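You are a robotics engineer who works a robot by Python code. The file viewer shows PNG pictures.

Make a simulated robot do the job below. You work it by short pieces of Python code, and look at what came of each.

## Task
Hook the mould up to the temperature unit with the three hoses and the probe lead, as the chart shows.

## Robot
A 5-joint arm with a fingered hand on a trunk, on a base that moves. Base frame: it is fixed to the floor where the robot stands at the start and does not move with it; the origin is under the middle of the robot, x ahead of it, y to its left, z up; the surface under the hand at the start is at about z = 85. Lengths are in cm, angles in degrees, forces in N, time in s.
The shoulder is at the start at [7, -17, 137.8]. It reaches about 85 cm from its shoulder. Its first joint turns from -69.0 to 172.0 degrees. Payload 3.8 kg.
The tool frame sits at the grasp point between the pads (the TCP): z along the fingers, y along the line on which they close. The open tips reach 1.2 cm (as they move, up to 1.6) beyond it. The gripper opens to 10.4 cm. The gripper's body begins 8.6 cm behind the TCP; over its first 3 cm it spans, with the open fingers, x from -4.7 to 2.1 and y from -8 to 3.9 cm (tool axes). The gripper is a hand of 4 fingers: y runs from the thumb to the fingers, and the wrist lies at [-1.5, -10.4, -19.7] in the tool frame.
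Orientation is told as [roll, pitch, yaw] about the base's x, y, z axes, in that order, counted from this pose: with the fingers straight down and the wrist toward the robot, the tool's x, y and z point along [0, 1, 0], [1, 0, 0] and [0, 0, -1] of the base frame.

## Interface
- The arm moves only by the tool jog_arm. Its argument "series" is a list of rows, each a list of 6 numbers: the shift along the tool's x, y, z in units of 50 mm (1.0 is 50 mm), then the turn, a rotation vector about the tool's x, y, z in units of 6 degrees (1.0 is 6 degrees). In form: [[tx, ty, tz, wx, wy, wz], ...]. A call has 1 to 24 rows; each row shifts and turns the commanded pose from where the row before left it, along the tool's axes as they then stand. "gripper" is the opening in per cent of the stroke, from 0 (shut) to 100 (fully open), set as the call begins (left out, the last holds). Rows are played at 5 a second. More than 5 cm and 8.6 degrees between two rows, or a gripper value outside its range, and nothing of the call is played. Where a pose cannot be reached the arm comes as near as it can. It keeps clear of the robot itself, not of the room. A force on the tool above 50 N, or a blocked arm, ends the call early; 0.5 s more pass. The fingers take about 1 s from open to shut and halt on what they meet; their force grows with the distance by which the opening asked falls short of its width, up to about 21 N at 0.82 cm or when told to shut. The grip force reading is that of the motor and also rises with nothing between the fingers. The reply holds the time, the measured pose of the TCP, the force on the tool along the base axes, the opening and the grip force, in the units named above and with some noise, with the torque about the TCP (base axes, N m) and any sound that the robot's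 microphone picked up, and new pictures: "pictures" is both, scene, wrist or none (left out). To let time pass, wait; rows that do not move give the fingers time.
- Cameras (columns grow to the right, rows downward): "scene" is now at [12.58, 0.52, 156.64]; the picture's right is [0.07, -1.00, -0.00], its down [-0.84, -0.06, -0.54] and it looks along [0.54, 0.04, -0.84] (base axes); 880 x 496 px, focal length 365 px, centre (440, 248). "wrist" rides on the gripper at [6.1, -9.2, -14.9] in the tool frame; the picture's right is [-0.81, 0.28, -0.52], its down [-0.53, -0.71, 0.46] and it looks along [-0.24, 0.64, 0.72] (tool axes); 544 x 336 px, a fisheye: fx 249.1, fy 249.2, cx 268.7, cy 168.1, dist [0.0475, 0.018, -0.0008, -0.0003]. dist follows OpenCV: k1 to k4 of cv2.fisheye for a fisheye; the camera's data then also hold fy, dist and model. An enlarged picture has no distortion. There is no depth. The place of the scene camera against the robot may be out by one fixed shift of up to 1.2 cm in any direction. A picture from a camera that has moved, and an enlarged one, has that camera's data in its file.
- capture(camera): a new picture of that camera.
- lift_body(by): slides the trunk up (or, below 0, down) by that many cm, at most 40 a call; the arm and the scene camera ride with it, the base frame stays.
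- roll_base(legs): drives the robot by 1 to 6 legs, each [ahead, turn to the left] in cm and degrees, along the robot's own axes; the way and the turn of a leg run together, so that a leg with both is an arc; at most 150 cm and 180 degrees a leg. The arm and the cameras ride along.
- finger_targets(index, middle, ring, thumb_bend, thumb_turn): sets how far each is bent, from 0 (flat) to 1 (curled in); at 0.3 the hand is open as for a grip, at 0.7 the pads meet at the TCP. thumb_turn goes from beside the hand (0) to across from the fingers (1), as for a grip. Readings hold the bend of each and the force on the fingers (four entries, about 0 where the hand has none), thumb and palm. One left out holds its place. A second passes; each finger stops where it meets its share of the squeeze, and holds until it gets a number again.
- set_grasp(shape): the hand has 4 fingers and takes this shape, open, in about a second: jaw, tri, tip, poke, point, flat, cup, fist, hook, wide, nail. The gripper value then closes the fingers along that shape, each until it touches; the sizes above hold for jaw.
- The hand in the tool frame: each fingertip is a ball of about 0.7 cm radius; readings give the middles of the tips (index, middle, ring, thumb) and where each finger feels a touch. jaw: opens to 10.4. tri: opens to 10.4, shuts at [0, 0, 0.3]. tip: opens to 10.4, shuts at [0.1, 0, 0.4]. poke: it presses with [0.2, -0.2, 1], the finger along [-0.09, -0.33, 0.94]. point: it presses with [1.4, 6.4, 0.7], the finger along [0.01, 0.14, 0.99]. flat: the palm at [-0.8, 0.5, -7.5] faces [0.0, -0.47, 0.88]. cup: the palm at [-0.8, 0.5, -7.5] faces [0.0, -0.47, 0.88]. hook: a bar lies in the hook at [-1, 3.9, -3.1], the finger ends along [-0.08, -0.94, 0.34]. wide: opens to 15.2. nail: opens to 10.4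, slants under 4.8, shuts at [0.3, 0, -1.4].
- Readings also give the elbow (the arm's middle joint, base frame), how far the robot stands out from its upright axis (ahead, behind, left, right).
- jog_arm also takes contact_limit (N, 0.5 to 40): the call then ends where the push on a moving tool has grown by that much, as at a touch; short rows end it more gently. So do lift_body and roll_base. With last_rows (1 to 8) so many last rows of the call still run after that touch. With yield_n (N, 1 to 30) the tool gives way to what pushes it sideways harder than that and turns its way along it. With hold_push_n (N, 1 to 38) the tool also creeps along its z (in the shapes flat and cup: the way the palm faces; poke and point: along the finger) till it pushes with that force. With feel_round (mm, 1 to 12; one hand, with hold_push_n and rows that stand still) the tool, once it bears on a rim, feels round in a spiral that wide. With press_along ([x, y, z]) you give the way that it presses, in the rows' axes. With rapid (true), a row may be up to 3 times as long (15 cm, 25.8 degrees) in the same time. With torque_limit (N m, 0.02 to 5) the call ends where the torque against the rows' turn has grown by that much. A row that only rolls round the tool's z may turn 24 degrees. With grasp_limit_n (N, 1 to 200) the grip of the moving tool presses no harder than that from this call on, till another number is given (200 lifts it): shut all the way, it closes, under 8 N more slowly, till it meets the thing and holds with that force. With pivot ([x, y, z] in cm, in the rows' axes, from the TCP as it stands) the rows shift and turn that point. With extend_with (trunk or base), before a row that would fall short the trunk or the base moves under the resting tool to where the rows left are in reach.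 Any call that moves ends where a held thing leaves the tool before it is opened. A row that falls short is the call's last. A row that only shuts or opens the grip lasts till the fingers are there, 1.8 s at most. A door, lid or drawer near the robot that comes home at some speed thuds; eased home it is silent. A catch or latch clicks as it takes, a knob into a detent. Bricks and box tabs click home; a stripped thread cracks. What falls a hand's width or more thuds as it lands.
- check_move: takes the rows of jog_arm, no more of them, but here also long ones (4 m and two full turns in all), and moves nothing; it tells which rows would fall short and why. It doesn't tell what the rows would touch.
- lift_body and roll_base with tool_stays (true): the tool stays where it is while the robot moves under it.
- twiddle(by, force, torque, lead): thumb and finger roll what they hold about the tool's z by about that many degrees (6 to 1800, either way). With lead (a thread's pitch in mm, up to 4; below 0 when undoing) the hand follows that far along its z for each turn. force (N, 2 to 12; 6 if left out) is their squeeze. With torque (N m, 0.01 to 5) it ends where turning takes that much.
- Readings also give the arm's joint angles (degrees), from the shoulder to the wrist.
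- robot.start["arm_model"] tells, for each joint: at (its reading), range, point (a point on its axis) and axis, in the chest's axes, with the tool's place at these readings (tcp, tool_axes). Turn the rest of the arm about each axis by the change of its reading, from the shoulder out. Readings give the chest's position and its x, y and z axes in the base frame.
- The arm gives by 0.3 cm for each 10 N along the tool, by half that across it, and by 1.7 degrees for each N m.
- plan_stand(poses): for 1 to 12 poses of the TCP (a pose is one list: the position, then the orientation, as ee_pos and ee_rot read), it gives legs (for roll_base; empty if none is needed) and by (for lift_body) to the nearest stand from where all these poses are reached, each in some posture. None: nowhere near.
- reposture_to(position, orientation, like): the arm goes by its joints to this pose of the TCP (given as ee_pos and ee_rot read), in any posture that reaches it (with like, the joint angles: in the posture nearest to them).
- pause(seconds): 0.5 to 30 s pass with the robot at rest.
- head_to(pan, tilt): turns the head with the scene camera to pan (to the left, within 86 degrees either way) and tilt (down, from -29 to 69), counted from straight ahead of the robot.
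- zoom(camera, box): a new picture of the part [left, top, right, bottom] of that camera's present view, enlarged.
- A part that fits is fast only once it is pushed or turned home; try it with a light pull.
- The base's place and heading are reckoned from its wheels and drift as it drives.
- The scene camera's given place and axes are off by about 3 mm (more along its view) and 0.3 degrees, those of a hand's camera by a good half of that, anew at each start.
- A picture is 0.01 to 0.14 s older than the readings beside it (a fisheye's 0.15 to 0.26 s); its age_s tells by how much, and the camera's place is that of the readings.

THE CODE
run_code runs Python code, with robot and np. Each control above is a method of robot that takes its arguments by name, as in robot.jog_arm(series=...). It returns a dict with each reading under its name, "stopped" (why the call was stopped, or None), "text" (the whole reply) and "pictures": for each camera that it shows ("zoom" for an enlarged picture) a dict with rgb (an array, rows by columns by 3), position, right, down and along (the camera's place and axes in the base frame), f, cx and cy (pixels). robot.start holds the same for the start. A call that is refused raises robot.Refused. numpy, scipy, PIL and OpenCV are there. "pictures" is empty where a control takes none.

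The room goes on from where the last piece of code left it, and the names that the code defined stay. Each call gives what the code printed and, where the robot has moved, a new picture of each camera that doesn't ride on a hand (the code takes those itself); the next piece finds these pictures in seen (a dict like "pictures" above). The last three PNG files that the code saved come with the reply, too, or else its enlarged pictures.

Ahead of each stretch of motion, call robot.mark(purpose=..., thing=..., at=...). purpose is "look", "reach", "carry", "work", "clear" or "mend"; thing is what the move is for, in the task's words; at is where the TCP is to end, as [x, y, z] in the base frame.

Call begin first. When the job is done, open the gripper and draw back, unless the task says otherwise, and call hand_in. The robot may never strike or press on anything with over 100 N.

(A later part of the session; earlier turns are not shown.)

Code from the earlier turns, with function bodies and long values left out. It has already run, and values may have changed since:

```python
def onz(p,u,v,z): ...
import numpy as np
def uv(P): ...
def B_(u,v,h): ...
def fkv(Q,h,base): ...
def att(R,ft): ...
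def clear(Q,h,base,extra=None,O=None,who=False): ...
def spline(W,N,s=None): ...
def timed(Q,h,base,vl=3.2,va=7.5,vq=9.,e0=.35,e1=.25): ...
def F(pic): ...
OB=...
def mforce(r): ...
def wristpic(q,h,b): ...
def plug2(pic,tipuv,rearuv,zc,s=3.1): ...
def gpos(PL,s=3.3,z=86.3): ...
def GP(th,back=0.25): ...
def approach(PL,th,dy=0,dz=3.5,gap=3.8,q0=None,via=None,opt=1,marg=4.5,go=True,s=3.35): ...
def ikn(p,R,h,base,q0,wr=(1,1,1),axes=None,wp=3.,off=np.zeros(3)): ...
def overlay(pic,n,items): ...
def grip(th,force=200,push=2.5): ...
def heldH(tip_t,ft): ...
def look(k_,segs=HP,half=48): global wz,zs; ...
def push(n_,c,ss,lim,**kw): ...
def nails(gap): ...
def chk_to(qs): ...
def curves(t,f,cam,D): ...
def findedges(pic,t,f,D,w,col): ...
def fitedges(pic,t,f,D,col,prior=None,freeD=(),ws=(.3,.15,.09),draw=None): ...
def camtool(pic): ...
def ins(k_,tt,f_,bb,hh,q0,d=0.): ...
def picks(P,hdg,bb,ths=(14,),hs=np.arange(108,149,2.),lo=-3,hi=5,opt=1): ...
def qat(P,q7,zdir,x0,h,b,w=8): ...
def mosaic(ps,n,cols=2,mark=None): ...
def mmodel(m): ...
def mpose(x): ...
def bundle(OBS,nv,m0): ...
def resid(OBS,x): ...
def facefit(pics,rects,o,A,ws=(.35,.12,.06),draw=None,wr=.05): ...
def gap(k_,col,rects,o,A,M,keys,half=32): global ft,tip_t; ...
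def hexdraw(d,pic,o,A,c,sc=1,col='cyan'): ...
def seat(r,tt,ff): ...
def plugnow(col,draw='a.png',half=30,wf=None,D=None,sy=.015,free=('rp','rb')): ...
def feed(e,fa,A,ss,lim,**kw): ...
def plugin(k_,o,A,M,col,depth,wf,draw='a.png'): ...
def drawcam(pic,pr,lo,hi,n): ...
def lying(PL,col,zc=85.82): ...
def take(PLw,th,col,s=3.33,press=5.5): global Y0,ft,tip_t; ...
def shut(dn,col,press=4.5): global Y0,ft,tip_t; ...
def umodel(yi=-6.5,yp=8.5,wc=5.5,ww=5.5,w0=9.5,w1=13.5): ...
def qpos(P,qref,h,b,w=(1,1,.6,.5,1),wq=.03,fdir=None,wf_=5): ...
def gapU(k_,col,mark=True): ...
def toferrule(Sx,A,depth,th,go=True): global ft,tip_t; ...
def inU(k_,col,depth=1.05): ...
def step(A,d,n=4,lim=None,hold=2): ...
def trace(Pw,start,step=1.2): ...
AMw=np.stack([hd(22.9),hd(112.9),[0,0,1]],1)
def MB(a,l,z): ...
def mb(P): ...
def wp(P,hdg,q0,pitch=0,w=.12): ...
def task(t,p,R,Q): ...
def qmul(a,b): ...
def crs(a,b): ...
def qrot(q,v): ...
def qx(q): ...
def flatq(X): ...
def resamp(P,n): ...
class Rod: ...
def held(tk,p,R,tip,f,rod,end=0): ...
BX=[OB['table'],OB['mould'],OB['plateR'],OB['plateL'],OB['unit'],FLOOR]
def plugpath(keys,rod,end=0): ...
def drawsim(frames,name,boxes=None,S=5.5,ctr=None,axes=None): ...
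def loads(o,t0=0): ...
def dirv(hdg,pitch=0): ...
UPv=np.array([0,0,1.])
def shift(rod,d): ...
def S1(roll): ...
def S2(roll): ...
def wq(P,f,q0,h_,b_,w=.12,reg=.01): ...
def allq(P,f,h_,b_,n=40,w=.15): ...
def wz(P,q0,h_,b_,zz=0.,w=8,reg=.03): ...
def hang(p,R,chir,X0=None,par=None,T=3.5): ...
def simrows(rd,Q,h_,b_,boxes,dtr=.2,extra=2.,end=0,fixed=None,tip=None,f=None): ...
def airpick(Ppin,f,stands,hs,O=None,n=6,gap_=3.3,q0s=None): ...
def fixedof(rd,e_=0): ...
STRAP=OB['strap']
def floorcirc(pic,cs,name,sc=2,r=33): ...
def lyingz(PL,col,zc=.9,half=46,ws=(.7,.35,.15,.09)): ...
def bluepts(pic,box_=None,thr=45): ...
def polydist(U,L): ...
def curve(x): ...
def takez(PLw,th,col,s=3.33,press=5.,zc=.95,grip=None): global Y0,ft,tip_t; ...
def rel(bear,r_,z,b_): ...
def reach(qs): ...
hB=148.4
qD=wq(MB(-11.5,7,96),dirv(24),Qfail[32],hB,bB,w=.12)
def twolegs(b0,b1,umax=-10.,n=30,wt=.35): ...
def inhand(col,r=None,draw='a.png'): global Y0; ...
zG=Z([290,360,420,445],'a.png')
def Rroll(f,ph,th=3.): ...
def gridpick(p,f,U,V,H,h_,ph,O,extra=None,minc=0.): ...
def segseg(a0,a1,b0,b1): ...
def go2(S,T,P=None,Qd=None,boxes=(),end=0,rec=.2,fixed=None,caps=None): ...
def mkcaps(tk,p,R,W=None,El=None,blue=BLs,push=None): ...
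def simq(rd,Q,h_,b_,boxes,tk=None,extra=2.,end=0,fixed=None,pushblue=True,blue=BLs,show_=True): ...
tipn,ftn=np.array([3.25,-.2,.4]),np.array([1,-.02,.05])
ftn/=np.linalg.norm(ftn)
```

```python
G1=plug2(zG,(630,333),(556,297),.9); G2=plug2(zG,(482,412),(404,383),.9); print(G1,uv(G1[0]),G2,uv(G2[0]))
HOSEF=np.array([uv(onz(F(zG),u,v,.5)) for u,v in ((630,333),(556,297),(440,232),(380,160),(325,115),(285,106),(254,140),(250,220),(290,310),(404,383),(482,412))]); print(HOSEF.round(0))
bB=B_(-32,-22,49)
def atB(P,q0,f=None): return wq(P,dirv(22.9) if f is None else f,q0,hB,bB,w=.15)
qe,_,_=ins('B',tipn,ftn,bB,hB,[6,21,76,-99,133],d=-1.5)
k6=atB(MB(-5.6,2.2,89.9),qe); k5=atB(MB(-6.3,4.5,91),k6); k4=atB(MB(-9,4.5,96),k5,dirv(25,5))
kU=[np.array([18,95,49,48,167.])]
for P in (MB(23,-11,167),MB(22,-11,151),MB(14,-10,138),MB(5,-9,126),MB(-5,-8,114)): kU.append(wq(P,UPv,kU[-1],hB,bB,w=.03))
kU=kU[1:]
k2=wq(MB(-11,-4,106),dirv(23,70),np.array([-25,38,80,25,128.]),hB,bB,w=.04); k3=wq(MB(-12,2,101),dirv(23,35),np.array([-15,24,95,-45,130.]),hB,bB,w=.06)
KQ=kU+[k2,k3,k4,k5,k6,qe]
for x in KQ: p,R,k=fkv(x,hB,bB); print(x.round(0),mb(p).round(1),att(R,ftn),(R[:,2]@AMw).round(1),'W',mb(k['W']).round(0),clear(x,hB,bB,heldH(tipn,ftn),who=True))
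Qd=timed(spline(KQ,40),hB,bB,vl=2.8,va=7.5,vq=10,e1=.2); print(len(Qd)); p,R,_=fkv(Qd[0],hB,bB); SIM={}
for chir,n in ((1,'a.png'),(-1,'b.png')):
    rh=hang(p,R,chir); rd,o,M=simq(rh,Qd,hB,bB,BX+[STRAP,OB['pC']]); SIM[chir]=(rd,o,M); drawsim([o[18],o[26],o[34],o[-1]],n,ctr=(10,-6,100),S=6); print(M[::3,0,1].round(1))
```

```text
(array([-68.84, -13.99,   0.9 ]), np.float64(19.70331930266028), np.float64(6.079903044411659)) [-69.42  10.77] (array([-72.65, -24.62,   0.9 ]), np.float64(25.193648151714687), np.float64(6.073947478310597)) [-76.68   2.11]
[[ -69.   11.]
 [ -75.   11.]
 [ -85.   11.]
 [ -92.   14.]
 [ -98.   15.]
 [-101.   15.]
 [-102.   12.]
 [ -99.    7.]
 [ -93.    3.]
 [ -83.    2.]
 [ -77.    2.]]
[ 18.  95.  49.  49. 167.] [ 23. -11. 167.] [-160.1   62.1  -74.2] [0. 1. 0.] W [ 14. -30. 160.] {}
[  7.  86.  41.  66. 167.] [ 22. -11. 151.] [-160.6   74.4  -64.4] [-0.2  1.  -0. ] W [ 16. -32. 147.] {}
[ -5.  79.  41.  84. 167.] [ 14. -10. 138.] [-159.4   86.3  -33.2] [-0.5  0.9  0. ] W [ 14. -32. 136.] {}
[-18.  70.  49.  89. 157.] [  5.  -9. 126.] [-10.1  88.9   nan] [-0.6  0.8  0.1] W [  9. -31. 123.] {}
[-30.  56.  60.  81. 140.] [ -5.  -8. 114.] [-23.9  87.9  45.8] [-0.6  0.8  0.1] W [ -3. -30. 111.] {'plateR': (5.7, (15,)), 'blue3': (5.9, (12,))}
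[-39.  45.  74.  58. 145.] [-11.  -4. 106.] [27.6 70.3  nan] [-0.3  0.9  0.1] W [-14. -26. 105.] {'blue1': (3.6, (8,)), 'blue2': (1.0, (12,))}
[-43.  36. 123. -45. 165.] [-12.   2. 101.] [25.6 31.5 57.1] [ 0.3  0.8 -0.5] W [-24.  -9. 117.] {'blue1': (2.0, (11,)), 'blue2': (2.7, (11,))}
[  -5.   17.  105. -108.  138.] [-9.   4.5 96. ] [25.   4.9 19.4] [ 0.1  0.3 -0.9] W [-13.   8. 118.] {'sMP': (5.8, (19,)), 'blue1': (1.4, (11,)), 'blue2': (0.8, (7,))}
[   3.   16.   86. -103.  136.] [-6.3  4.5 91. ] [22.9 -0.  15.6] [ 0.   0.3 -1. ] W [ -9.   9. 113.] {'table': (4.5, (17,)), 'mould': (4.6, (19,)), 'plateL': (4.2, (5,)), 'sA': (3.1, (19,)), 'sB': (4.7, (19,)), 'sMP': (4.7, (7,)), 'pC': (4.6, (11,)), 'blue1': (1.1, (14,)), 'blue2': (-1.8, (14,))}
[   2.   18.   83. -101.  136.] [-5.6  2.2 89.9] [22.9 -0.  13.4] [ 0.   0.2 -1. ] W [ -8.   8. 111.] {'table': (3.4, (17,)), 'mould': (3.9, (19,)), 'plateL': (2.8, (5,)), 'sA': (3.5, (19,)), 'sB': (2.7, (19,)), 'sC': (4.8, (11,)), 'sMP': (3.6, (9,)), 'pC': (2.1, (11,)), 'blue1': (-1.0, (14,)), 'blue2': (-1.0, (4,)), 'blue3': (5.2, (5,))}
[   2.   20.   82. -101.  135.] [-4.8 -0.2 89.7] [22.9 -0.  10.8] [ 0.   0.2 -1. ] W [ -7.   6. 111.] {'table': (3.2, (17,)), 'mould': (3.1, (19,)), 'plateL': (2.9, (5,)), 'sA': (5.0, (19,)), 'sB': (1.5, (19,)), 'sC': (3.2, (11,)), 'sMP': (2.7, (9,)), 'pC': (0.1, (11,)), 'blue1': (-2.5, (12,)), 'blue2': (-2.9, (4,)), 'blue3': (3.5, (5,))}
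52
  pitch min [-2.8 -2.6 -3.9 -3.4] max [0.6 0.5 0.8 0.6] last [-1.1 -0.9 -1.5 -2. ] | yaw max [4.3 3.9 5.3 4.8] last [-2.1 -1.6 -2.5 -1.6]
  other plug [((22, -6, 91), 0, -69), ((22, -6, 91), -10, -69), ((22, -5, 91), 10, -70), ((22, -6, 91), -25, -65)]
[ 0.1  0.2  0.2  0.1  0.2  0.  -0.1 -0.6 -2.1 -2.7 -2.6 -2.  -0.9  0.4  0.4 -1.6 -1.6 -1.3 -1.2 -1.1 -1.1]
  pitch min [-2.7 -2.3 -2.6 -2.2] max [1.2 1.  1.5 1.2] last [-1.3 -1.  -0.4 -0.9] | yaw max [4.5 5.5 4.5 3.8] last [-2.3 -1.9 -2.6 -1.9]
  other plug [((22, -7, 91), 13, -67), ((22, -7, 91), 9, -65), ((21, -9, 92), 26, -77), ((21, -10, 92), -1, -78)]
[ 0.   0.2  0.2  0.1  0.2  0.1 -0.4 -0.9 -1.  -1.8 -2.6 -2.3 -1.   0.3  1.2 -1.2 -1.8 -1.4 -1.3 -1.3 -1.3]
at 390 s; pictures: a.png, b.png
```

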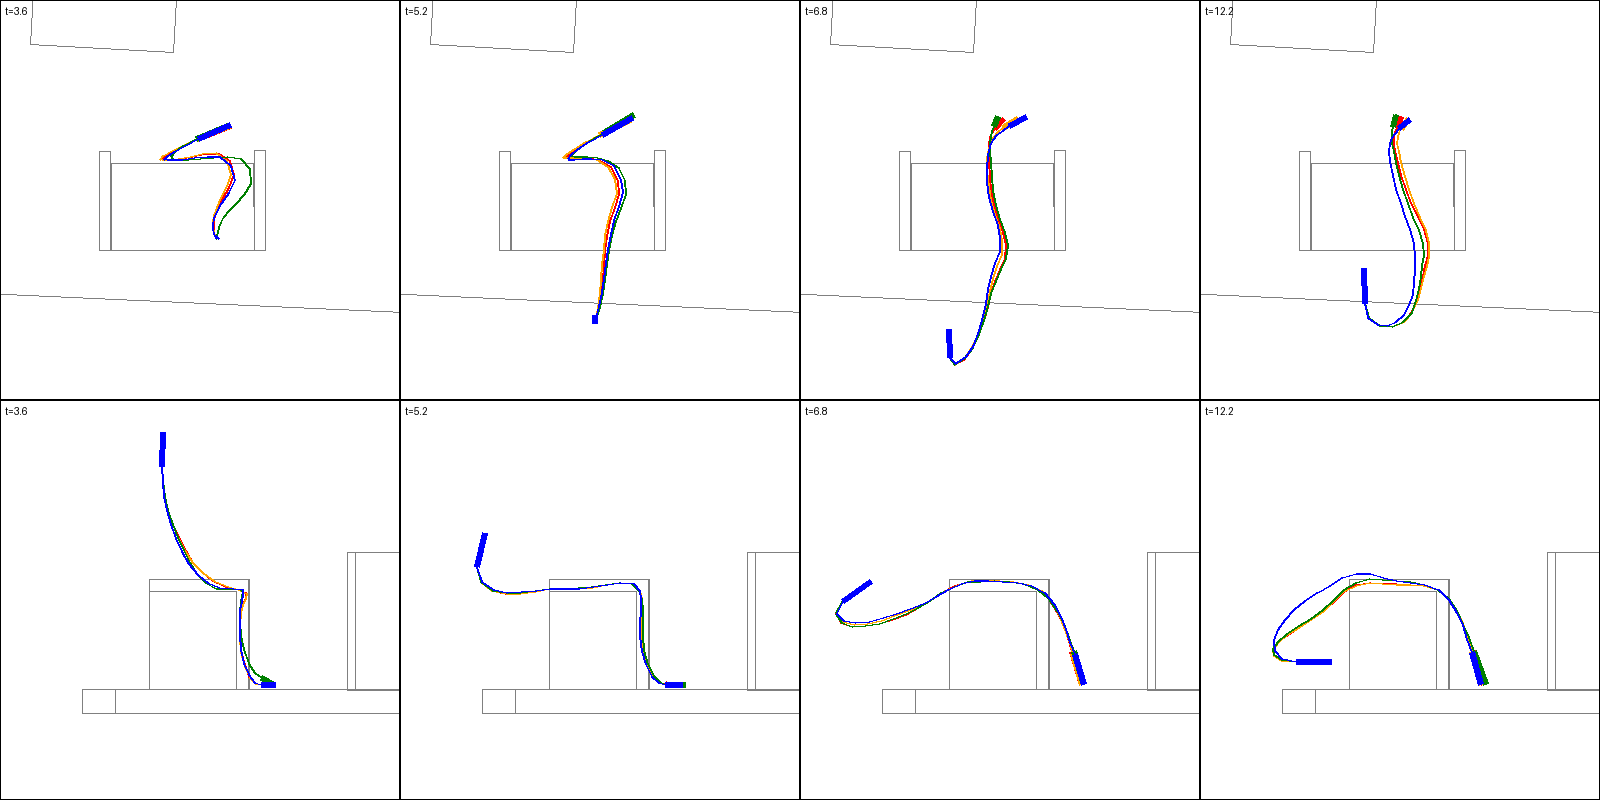

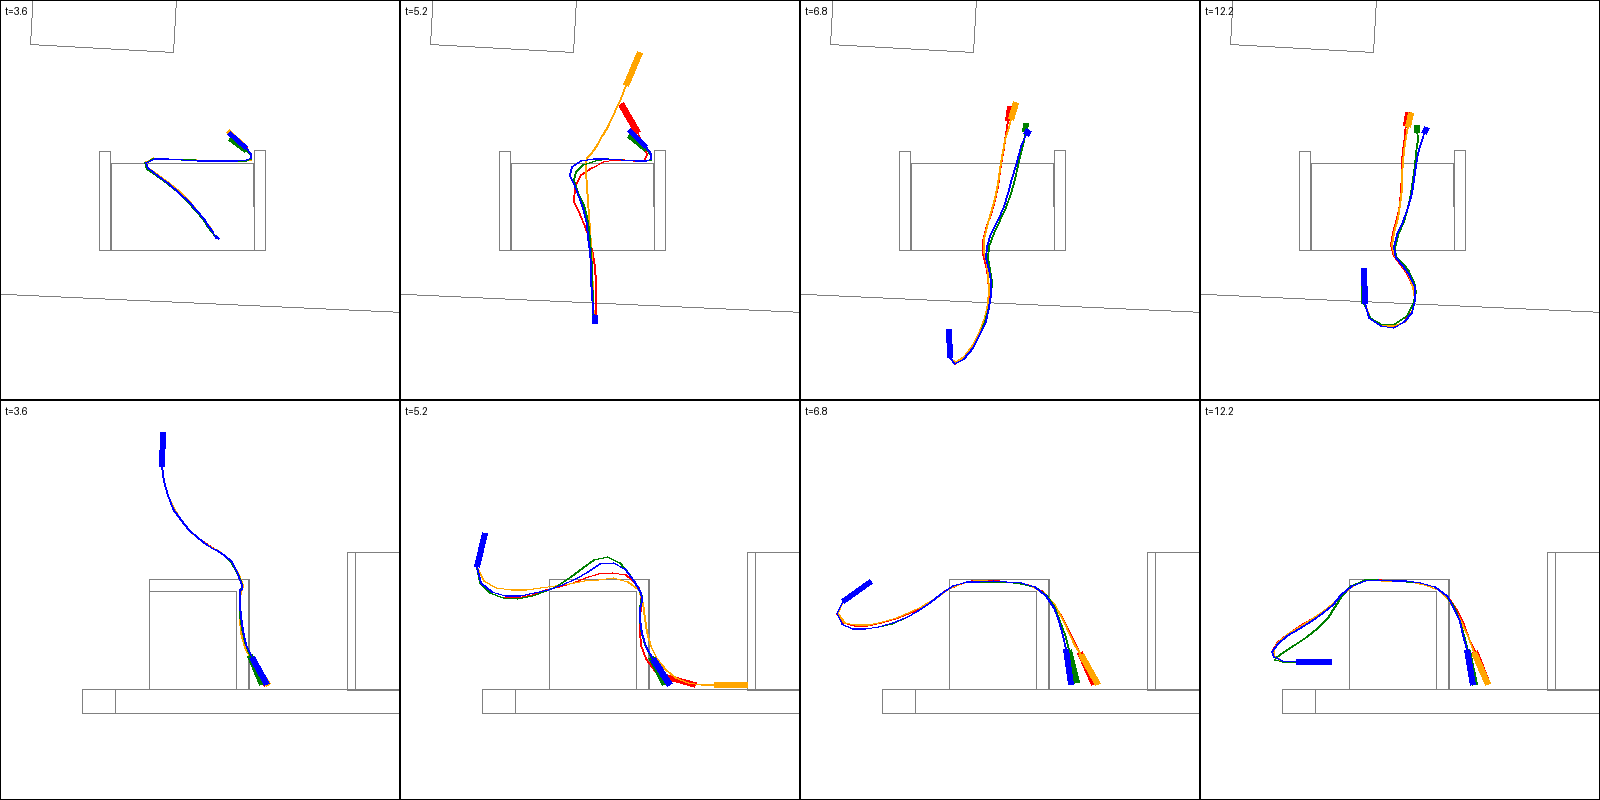

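```python
ENS2=np.array([[7.5,.0078,.29,.3,1],[6,.007,.31,.22,1],[9.5,.009,.26,.3,1],[7.5,.0078,.29,.2,1],[11,.0078,.29,.4,1],[7.5,.0078,.29,.3,.7]])
bB=B_(-32,-32,56)
qe,ph,_=ins('B',tipn,ftn,bB,hB,[6,21,76,-99,133],d=-1.5); print(qe,ph)
KQ=[np.array([6,86,41,40,167.])]
for P,f,w_ in [(MB(28,-28,153),UPv,.03),(MB(27,-28,143),UPv,.03),(MB(16,-27,124),UPv,.03),(MB(4,-25,107),dirv(180,55),.04),(MB(-6,-20,98),dirv(135,25),.06),(MB(-11,-9,95),dirv(105,10),.08),(MB(-11.5,1,94),dirv(70,5),.1),(MB(-7.5,4.2,91.5),dirv(35),.12),(MB(-5.6,2.2,89.9),dirv(24),.15)]:
    KQ.append(wq(P,f,KQ[-1],hB,bB,w=w_))
KQ=KQ[1:]+[qe]
for x in KQ: p,R,k=fkv(x,hB,bB); print(x.round(0),mb(p).round(1),att(R,ftn),(R[:,2]@AMw).round(1),'W',mb(k['W']).round(0),clear(x,hB,bB,heldH(tipn,ftn),who=True))
Qd=timed(spline(KQ,40),hB,bB,vl=2.6,va=7.5,vq=10,e1=.2); print(len(Qd)); p,R,_=fkv(Qd[0],hB,bB)
for chir,n in ((1,'a.png'),(-1,'b.png')):
    rh=hang(p,R,chir,par=ENS2); rd,o,M=simq(rh,Qd,hB,bB,BX+[OB['pC']],extra=3); SIM[chir]=(rd,o,M); drawsim([o[22],o[30],o[37],o[-1]],n,ctr=(10,-15,90),S=5.5); print(M[::3,0,1].round(1))
```

```text
[   8.48   17.58   74.98 -101.59  140.28] 12.5
[ 10.  89.  15.  67. 167.] [ 28. -28. 153.] [-169.9   74.7  -67.7] [0.2 1.  0. ] W [ 15. -46. 148.] {}
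[  7.  81.  11.  72. 167.] [ 27. -28. 143.] [-169.7   82.8  -56.9] [0.1 1.  0. ] W [ 14. -46. 140.] {}
[ -5.  66.   7.  90. 159.] [ 16. -27. 124.] [71.9 86.1  nan] [-0.1  1.   0. ] W [  8. -48. 123.] {}
[-10.  50.   7.  95. 109.] [  4. -25. 107.] [169.2  57.  -43.6] [-0.1  0.9 -0.3] W [ -3. -46. 108.] {}
[-11.  36.   7. 100.  76.] [ -5.9 -20.1  97.7] [176.5  38.2 -54. ] [ 0.   0.9 -0.4] W [-13. -41.  98.] {'plateR': (4.9, (12,))}
[ -4.  21.   8. 110.  -6.] [-11.   -8.7  94.8] [162.3 -28.2 -83.2] [ 0.7  0.7 -0.2] W [-21. -28.  90.] {'blue1': (2.2, (17,))}
[  3.   9.  10. 103. -82.] [-11.8   1.   95.4] [ 68.2 -62.7 -28.6] [0.9 0.3 0.4] W [-26. -14.  87.] {'blue1': (2.5, (18,)), 'blue2': (4.4, (18,))}
[ -13.   14.   53.   40. -167.] [-7.6  4.  91.8] [-10.9   3.   63.8] [0.5 0.7 0.4] W [-22. -13.  92.] {'table': (1.1, (11,)), 'sA': (5.6, (19,)), 'sB': (5.3, (19,)), 'sMP': (5.7, (19,)), 'pC': (5.9, (7,)), 'blue1': (1.6, (9,)), 'blue2': (4.4, (10,)), 'apron': (4.6, (11,))}
[ -17.   17.   61.   25. -167.] [-5.8  1.9 90.4] [-10.9   6.3  74.4] [0.6 0.8 0.3] W [-20. -15.  95.] {'table': (-0.3, (12,)), 'mould': (4.5, (19,)), 'sA': (4.9, (16,)), 'sB': (3.0, (19,)), 'sMP': (5.6, (19,)), 'pC': (3.4, (7,)), 'blue1': (-0.8, (10,)), 'blue2': (3.7, (10,)), 'apron': (3.0, (11,))}
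[   8.   18.   75. -102.  140.] [-4.8 -0.2 89.7] [22.9  0.  12.5] [ 0.   0.2 -1. ] W [ -7.   6. 111.] {'table': (3.2, (17,)), 'mould': (3.1, (19,)), 'plateL': (3.3, (5,)), 'sA': (5.0, (19,)), 'sB': (1.5, (19,)), 'sC': (3.2, (11,)), 'sMP': (2.7, (9,)), 'pC': (-0.1, (11,)), 'blue1': (-2.4, (12,)), 'blue2': (-2.9, (4,)), 'blue3': (3.0, (5,))}
109
  pitch min [-2.1 -1.8 -2.8 -2.1 -2.6 -2.2] max [1.1 1.2 1.2 1.  0.8 1.3] last [0.6 0.7 0.7 0.6 0.7 0.6] | yaw max [3.3 2.5 3.8 2.9 5.  3.3] last [-1.  -0.5 -1.4 -1.3 -1.7 -1. ]
  other plug [((1, -22, 86), -31, 0), ((1, -22, 86), -40, 0), ((3, -23, 86), -30, 0), ((-2, -26, 86), -45, 0), ((5, -23, 86), -23, 0), ((3, -19, 86), -20, 0)]
[ 0.1  0.   0.   0.   0.3 -0.5  0.2 -0.6 -1.2 -1.3 -0.6 -0.3  0.2  0.6  0.8  0.5 -0.3 -1.3 -1.9 -2.  -1.6 -1.2  0.5  0.5  0.7 -0.5 -1.2 -1.3 -1.1 -0.7 -0.   0.2  0.5  0.6  0.6  0.6  0.6  0.6  0.6
  0.6  0.6]
  pitch min [ -6.4  -5.7  -4.5  -2.6 -10.1  -2.2] max [0.9 0.7 1.1 5.8 1.6 1.3] last [-1.7 -1.5 -2.1  4.9 -2.5  1. ] | yaw max [6.2 4.9 7.7 3.5 8.7 2.9] last [ 2.3  1.9  2.7 -1.1  3.1 -0.8]
  other plug [((-8, 4, 83), -146, -77), ((-8, 4, 83), -147, -78), ((-8, 4, 84), -146, -75), ((-10, 1, 39), 2, -87), ((-8, 4, 84), -146, -75), ((-2, -20, 86), -28, 0)]
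[ 0.1  0.   0.1  0.1  0.5  0.2  0.9 -0.2 -1.1 -1.  -0.7 -0.3  0.3  0.3  0.4  0.2 -2.4 -2.3 -2.  -1.5 -1.2 -1.  -0.1 -3.5 -3.5 -1.5 -2.4 -1.8 -2.  -1.9 -2.1 -1.9 -2.1 -2.  -1.9 -1.8 -1.8 -1.8 -1.8
 -1.8 -1.8]
at 390 s; pictures: a.png, b.png
```

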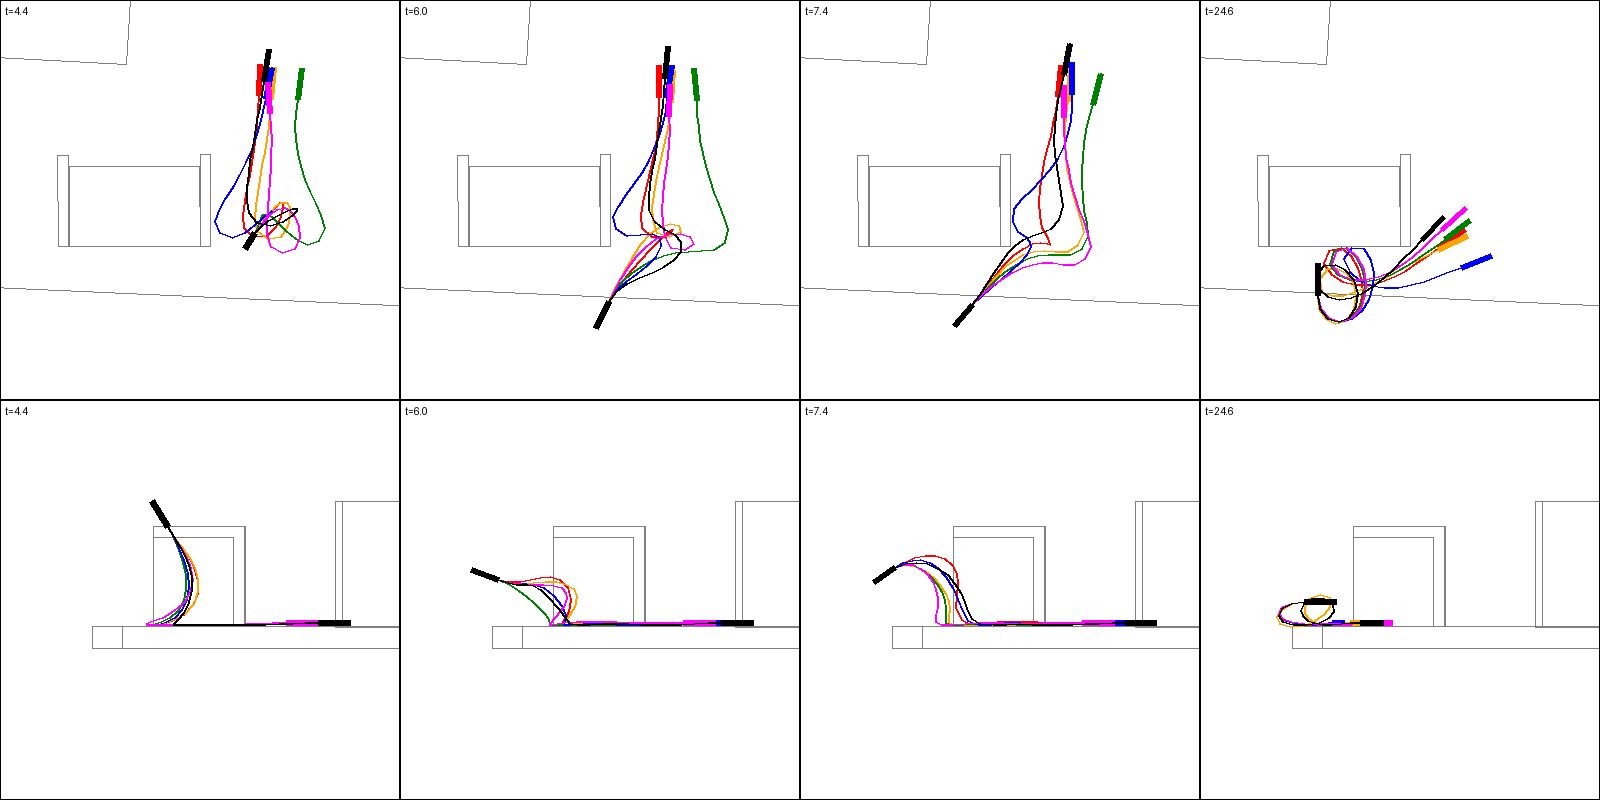

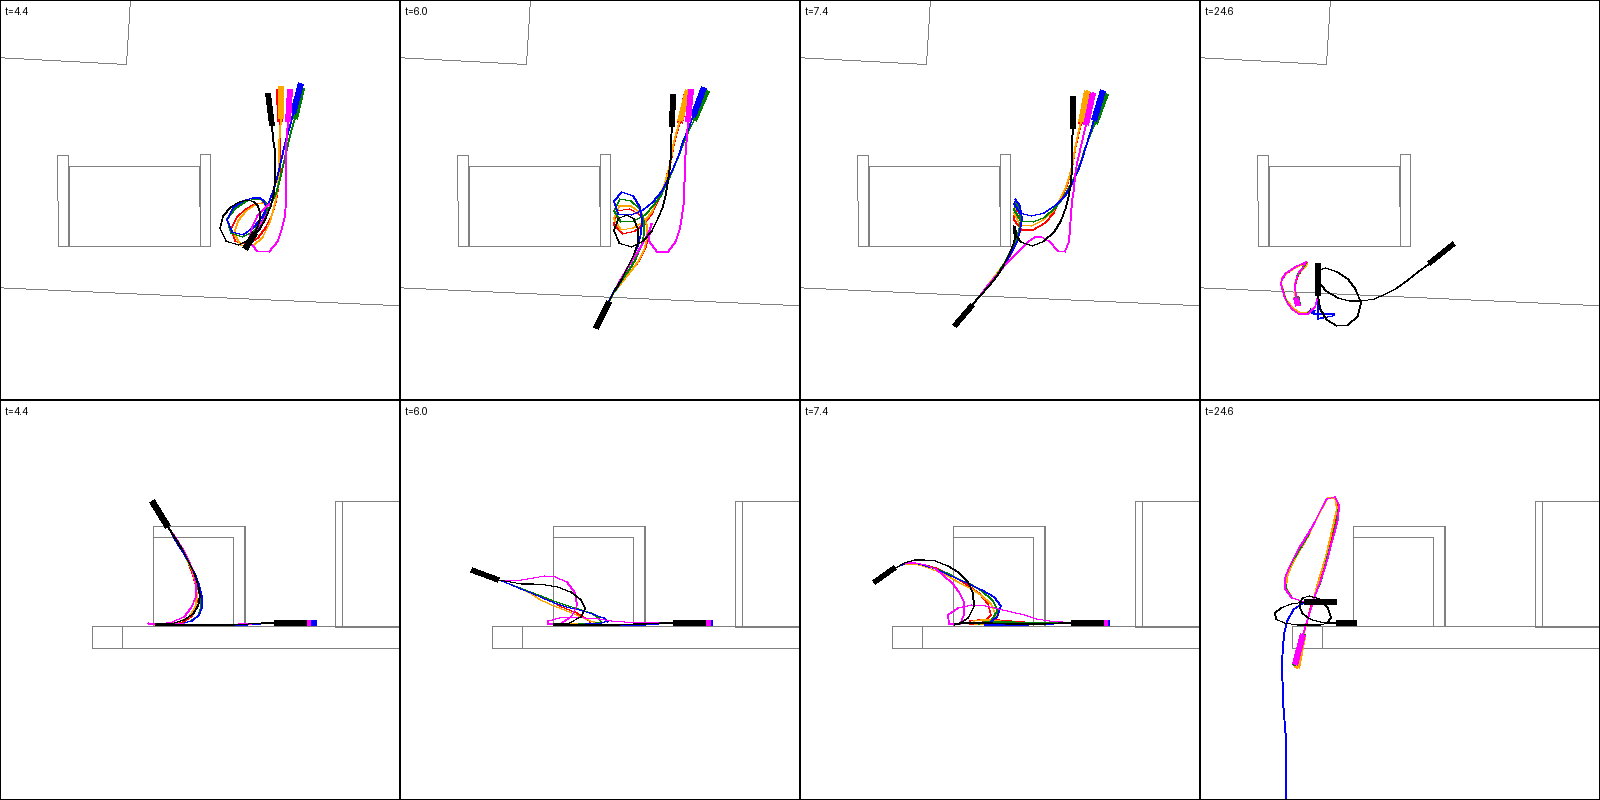

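```python
def mkpath(keys,bb,hh=None,pr=True):
    KQ=[wq(P,f,np.array(q0,float),hh or hB,bb,w=w_,reg=.004) for P,f,w_,q0 in keys]
    if pr:
        for x in KQ: p,R,k=fkv(x,hh or hB,bb); print(x.round(0),mb(p).round(1),att(R,ftn),(R[:,2]@AMw).round(1),'W',mb(k['W']).round(0),clear(x,hh or hB,bb,heldH(tipn,ftn),who=True))
    return KQ
bB=B_(-28,-38,62); qe,ph,_=ins('B',tipn,ftn,bB,hB,[6,21,76,-99,133],d=-1.5); print(qe,ph)
KQ=mkpath([(MB(30,-28,153),UPv,.03,[6,86,41,40,167]),(MB(29,-28,143),UPv,.03,[0,80,40,50,167]),(MB(17,-27,124),dirv(113,75),.03,[-15,70,55,45,150]),(MB(5,-25,107),dirv(125,45),.04,[-25,55,80,0,130]),(MB(-6,-20,97),dirv(120,15),.06,[-15,35,95,-45,90]),(MB(-11,-9,94.5),dirv(100,5),.08,[-10,20,100,-70,85]),(MB(-11,1,93.5),dirv(65,0),.1,[-5,15,100,-90,110]),(MB(-7.5,4.2,91.3),dirv(35),.12,[0,15,90,-100,130]),(MB(-5.6,2.2,89.9),dirv(24),.15,qe)],bB)+[qe]
Qd=timed(spline(KQ,40),hB,bB,vl=2.6,va=7.5,vq=10,e1=.2); print(len(Qd)); p,R,_=fkv(Qd[0],hB,bB)
for chir,n in ((1,'a.png'),(-1,'b.png')):
    rh=hang(p,R,chir,par=ENS2); rd,o,M=simq(rh,Qd,hB,bB,BX+[OB['pC']],extra=3); SIM[chir]=(rd,o,M); drawsim([o[22],o[30],o[37],o[-1]],n,ctr=(10,-15,90),S=5.5); print(M[::3,0,1].round(1))
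```

```text
[   7.91   15.18   76.9  -104.36  146.99] 12.8
[ 10.  90.   7.  79. 167.] [ 30.  -27.9 153. ] [-163.7   73.5  -67.6] [-0.  1.  0.] W [ 21. -48. 149.] {}
[ -8.  88.   7.  81. 167.] [ 29.1 -27.6 142.9] [134.8  73.4 -12.8] [-0.1  1.  -0.2] W [ 20. -48. 145.] {}
[-21.  72.  15.  95. 156.] [ 17. -27. 124.] [112.8  74.3  30.5] [-0.4  0.9 -0.2] W [ 16. -49. 128.] {}
[-57.  77.  57.  61. 136.] [  5. -25. 107.] [125.   45.1  35.1] [-0.7  0.5 -0.6] W [ 11. -41. 121.] {}
[-61.  67. 115. -43. 122.] [ -6.  -19.9  96.9] [117.1   6.7  11.2] [-0.2  0.1 -1. ] W [-12. -25. 118.] {'mould': (4.2, (11,)), 'plateR': (2.9, (11,))}
[-30.  28. 118. -77.  92.] [-11.   -9.   94.5] [100.   5.  13.] [-0.2  0.2 -1. ] W [-18. -12. 116.] {'pC': (5.5, (11,)), 'blue1': (1.4, (19,)), 'blue2': (5.6, (19,))}
[  -6.   14.  103. -100.  111.] [-11.    1.   93.5] [65.   0.  22.5] [-0.2  0.3 -0.9] W [-14.   1. 116.] {'pC': (4.8, (11,)), 'blue1': (-0.9, (12,)), 'blue2': (-0.6, (7,))}
[   5.   12.   86. -102.  138.] [-7.5  4.2 91.3] [35.   0.  21.3] [-0.   0.4 -0.9] W [-10.   6. 113.] {'table': (4.7, (16,)), 'mould': (5.9, (19,)), 'plateL': (5.8, (5,)), 'sA': (4.4, (19,)), 'sB': (5.1, (11,)), 'sMP': (5.1, (7,)), 'pC': (4.5, (11,)), 'blue1': (0.1, (15,)), 'blue2': (-1.6, (14,))}
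[   8.   13.   78. -103.  147.] [-5.6  2.2 89.9] [24.  -0.  16.1] [ 0.   0.3 -1. ] W [ -8.   7. 112.] {'table': (3.3, (17,)), 'mould': (3.9, (19,)), 'plateL': (3.3, (5,)), 'sA': (3.4, (19,)), 'sB': (2.7, (19,)), 'sC': (4.6, (11,)), 'sMP': (3.6, (9,)), 'pC': (2.0, (11,)), 'blue1': (-1.4, (14,)), 'blue2': (-1.4, (4,)), 'blue3': (4.6, (5,))}
52
  pitch min [-1.2 -1.  -1.5 -1.1 -1.9 -1.1] max [1.5 1.3 1.7 7.5 1.4 1.3] last [1.2 1.1 1.4 5.  1.3 1. ] | yaw max [2.4 1.8 2.6 2.2 3.2 2.5] last [-1.4 -1.  -1.4 -0.6 -1.9 -1.5]
  other plug [((13, -21, 86), 4, 0), ((11, -20, 86), 4, 0), ((8, -19, 86), 9, 0), ((-9, 9, 39), 116, -73), ((12, -21, 86), 6, 0), ((17, -24, 86), 3, 0)]
[ 0.3  0.7  0.4  0.7  0.8  0.8  0.3 -0.4 -1.1 -1.2 -0.7 -0.2  1.5  0.8  0.7  0.6  1.2  1.3  1.3  1.3  1.3  1.2]
  pitch min [-0.8 -0.4 -0.4 -0.3  0.3 -0.3] max [9.1 0.9 1.8 1.3 2.  1.3] last [3.4 0.6 0.7 0.6 1.9 0.7] | yaw max [3.3 2.1 3.1 2.4 3.3 2.9] last [-0.1 -0.8 -1.3 -0.9 -1.5 -0.9]
  other plug [((-11, 8, 41), 62, -73), ((15, -31, 86), 3, 0), ((13, -32, 86), -4, 0), ((12, -32, 86), -8, 0), ((15, -25, 86), -8, 0), ((18, -30, 86), 4, 0)]
[ 0.3  0.7  0.7  0.6  0.5  0.7  0.9 -0.  -0.7 -0.6 -0.2 -0.1 -0.2 -0.1 -0.1  0.5  1.3  2.3  2.2  3.3  3.7  4. ]
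at 390 s; pictures: a.png, b.png
```

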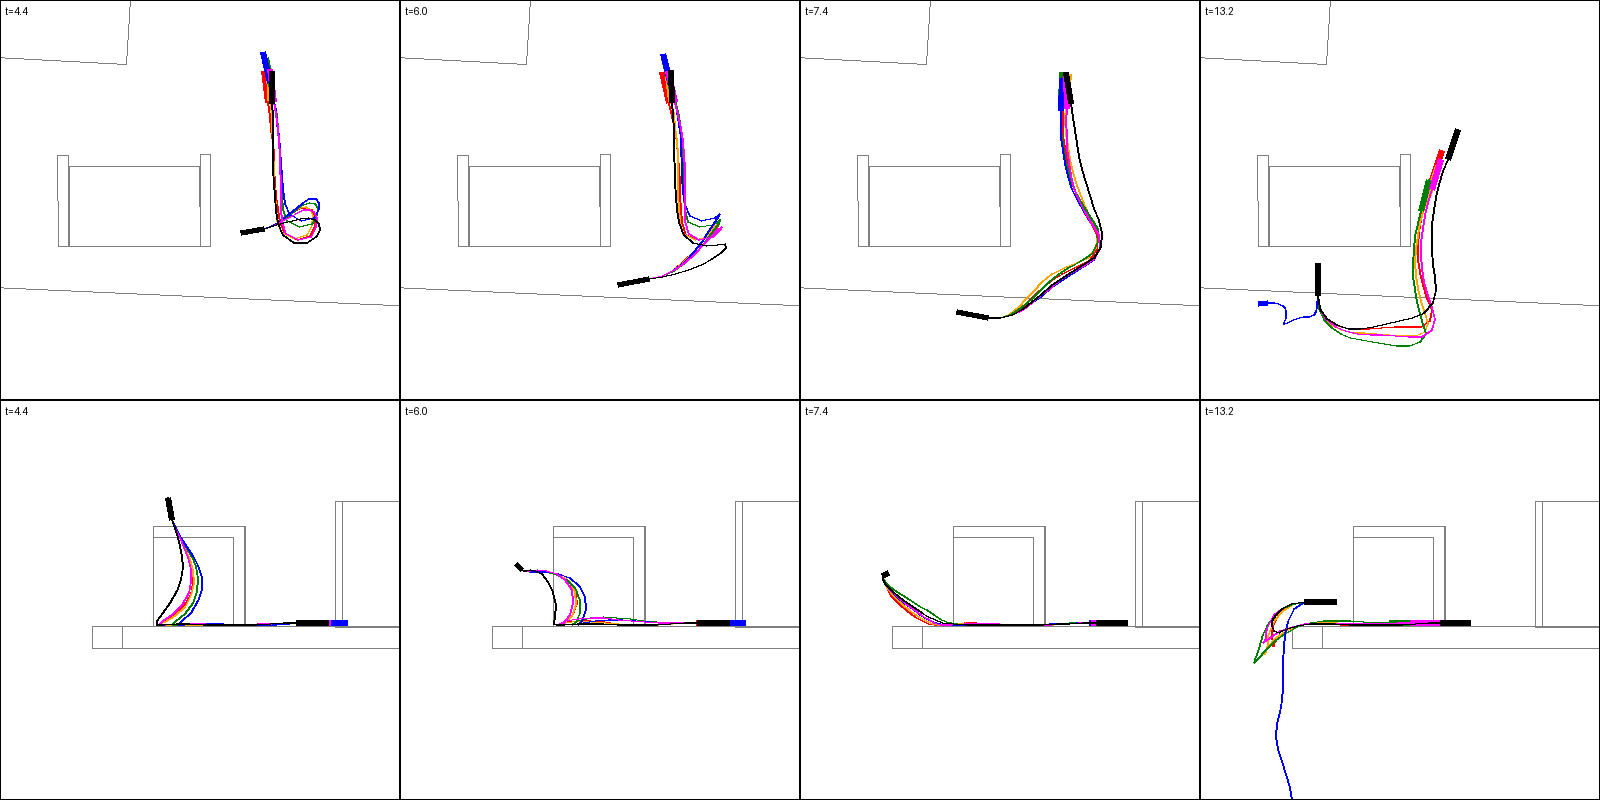

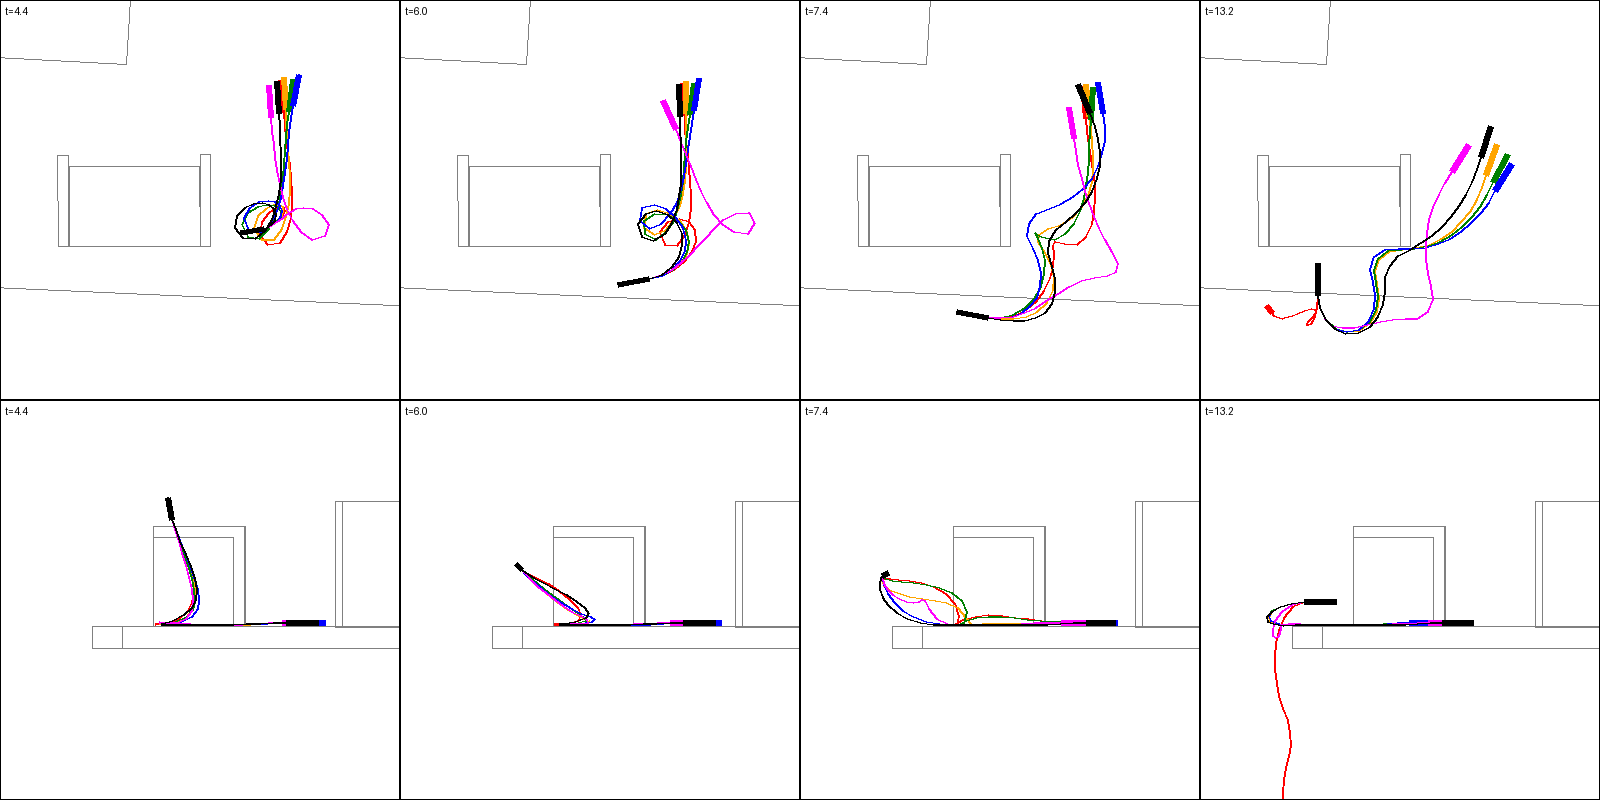

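```python
rg=np.random.default_rng(3); nE=12
ENS3=np.c_[rg.uniform(6,11,nE),rg.uniform(.007,.009,nE),rg.uniform(.26,.32,nE),np.linspace(.2,.4,nE),rg.uniform(.85,1,nE)]
def hangw(p,R,chir,par,X0=None):
    rd=hang(p,R,chir,X0=X0,par=par,T=2.5); a=-2*np.arctan2(rd.q0c[3],rd.q0c[0])+np.random.default_rng(1).normal(0,.09,rd.q0c[0].shape); rd.q0c=np.stack([np.cos(a/2),0*a,0*a,-np.sin(a/2)]); return rd
def trial(keys,bb,name,chir=-1,vl=2.6,fr=(22,30,37),pr=True):
    qe,ph,_=ins('B',tipn,ftn,bb,hB,[6,21,76,-99,133],d=-1.5); print('B',qe.round(0),ph)
    KQ=mkpath(keys+[(MB(-5.6,2.0,89.9),dirv(24),.15,qe)],bb,pr=pr)+[qe]; Qd=timed(spline(KQ,44),hB,bb,vl=vl,va=7.5,vq=10,e1=.2); print(len(Qd)); p,R,_=fkv(Qd[0],hB,bb)
    rd,o,M=simq(hangw(p,R,chir,ENS3),Qd,hB,bb,BX+[OB['pC']],extra=2.5); drawsim([o[i] for i in fr]+[o[-1]],name,ctr=(10,-22,90),S=5); return Qd,rd,o,M
bB=B_(-26,-32,58)
KA=[(MB(30,-44,153),UPv,.02,[-5,95,30,50,167]),(MB(29,-43,143),UPv,.02,[-10,90,30,50,167]),(MB(16,-35,128),dirv(140,70),.02,[-25,75,45,55,150]),(MB(2,-26,109),dirv(150,45),.03,[-35,60,80,10,125]),(MB(-8,-18,96.5),dirv(135,15),.06,[-25,40,105,-50,85]),(MB(-12.5,-8,92.5),dirv(105,3),.08,[-10,20,100,-70,80]),(MB(-12,1.5,91.5),dirv(68,0),.1,[-5,15,100,-90,105]),(MB(-7.8,4.0,90.5),dirv(35),.12,[0,15,90,-100,130])]
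TA=trial(KA,bB,'a.png',fr=(20,28,36))
```

```text
B [  -0.   15.   87. -105.  145.] 13.6
[ 22.  90.   7.  38. 167.] [ 40.7 -40.5 156.6] [-146.5   76.4  -29.5] [0.7 0.7 0.2] W [ 21. -47. 149.] {}
[-25.  93.   7.  55.  76.] [ 38.7 -38.1 138.5] [148.8 -29.7 -30.7] [ 0.6 -0.  -0.8] W [ 21. -46. 150.] {}
[-56.  88.   7. 102. 141.] [ 16.  -34.8 127.8] [127.3  35.9  26.9] [-0.6  0.4 -0.7] W [ 19. -49. 145.] {}
[-61.  78.  54.  75. 116.] [  2. -26. 109.] [150.8  49.   22.1] [-0.7  0.4 -0.6] W [ 11. -42. 122.] {}
[-61.  62. 119. -45.  99.] [ -8.  -17.8  96.3] [130.6  -0.1  11.7] [-0.2 -0.  -1. ] W [-13. -22. 118.] {'mould': (4.6, (11,)), 'plateR': (4.1, (12,))}
[-36.  26. 118. -71.  84.] [-12.5  -8.   92.5] [105.    2.9  15.4] [-0.2  0.1 -1. ] W [-18. -11. 114.] {'pC': (4.1, (11,)), 'blue1': (1.0, (11,)), 'blue2': (4.4, (7,))}
[-15.  13. 107. -93. 106.] [-12.    1.5  91.5] [68.  -0.  24.6] [-0.3  0.3 -0.9] W [-15.   1. 114.] {'table': (6.0, (11,)), 'pC': (4.7, (11,)), 'blue1': (-0.9, (14,)), 'blue2': (0.1, (14,))}
[  -4.   12.   95. -100.  136.] [-7.8  4.  90.5] [35.  -0.  22.5] [-0.   0.4 -0.9] W [-10.   6. 113.] {'table': (3.9, (16,)), 'plateL': (5.4, (5,)), 'sA': (4.6, (19,)), 'sB': (5.2, (11,)), 'sMP': (5.4, (7,)), 'pC': (4.2, (11,)), 'blue1': (-0.2, (14,)), 'blue2': (-0.8, (14,))}
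[  -0.   13.   89. -104.  145.] [-5.6  2.  89.9] [24.  -0.  16.9] [ 0.   0.3 -1. ] W [ -8.   6. 112.] {'table': (3.3, (17,)), 'mould': (3.9, (19,)), 'plateL': (3.5, (5,)), 'sA': (3.5, (19,)), 'sB': (2.7, (19,)), 'sC': (4.5, (11,)), 'sMP': (3.6, (9,)), 'pC': (1.8, (11,)), 'blue1': (-1.7, (14,)), 'blue2': (-1.7, (4,)), 'blue3': (4.2, (5,))}
74
  pitch min [-0.6 -0.6 -0.7 -0.7 -0.5 -0.6 -0.6 -0.6 -0.6 -0.6 -0.6 -0.7] max [4.  3.9 5.1 5.2 3.6 4.7 4.6 3.8 4.6 4.3 4.4 4.5] last [0.6 0.7 0.7 0.7 0.6 0.7 0.7 0.6 0.6 0.6 0.6 0.6] | yaw max [3.9 3.8 4.5 4.5 3.6 4.1 4.1 3.6 4.1 4.2 3.9 4.1] last [-0.8 -1.3 -1.3 -1.1 -0.9 -1.2 -1.4 -1.1 -1.5 -1.2 -1.3 -1.4]
  other plug [((12, -35, 86), -11, 0), ((11, -35, 86), -22, 0), ((8, -36, 86), -30, 0), ((11, -36, 86), -8, 0), ((12, -35, 86), -9, 0), ((12, -35, 86), -20, 0), ((11, -35, 86), -17, 0), ((11, -35, 86), 0, 0), ((12, -34, 86), -17, 0), ((16, -34, 86), -10, 0), ((13, -35, 86), -8, 0), ((13, -35, 86), -12, 0)]
at 390 s; pictures: a.png
```

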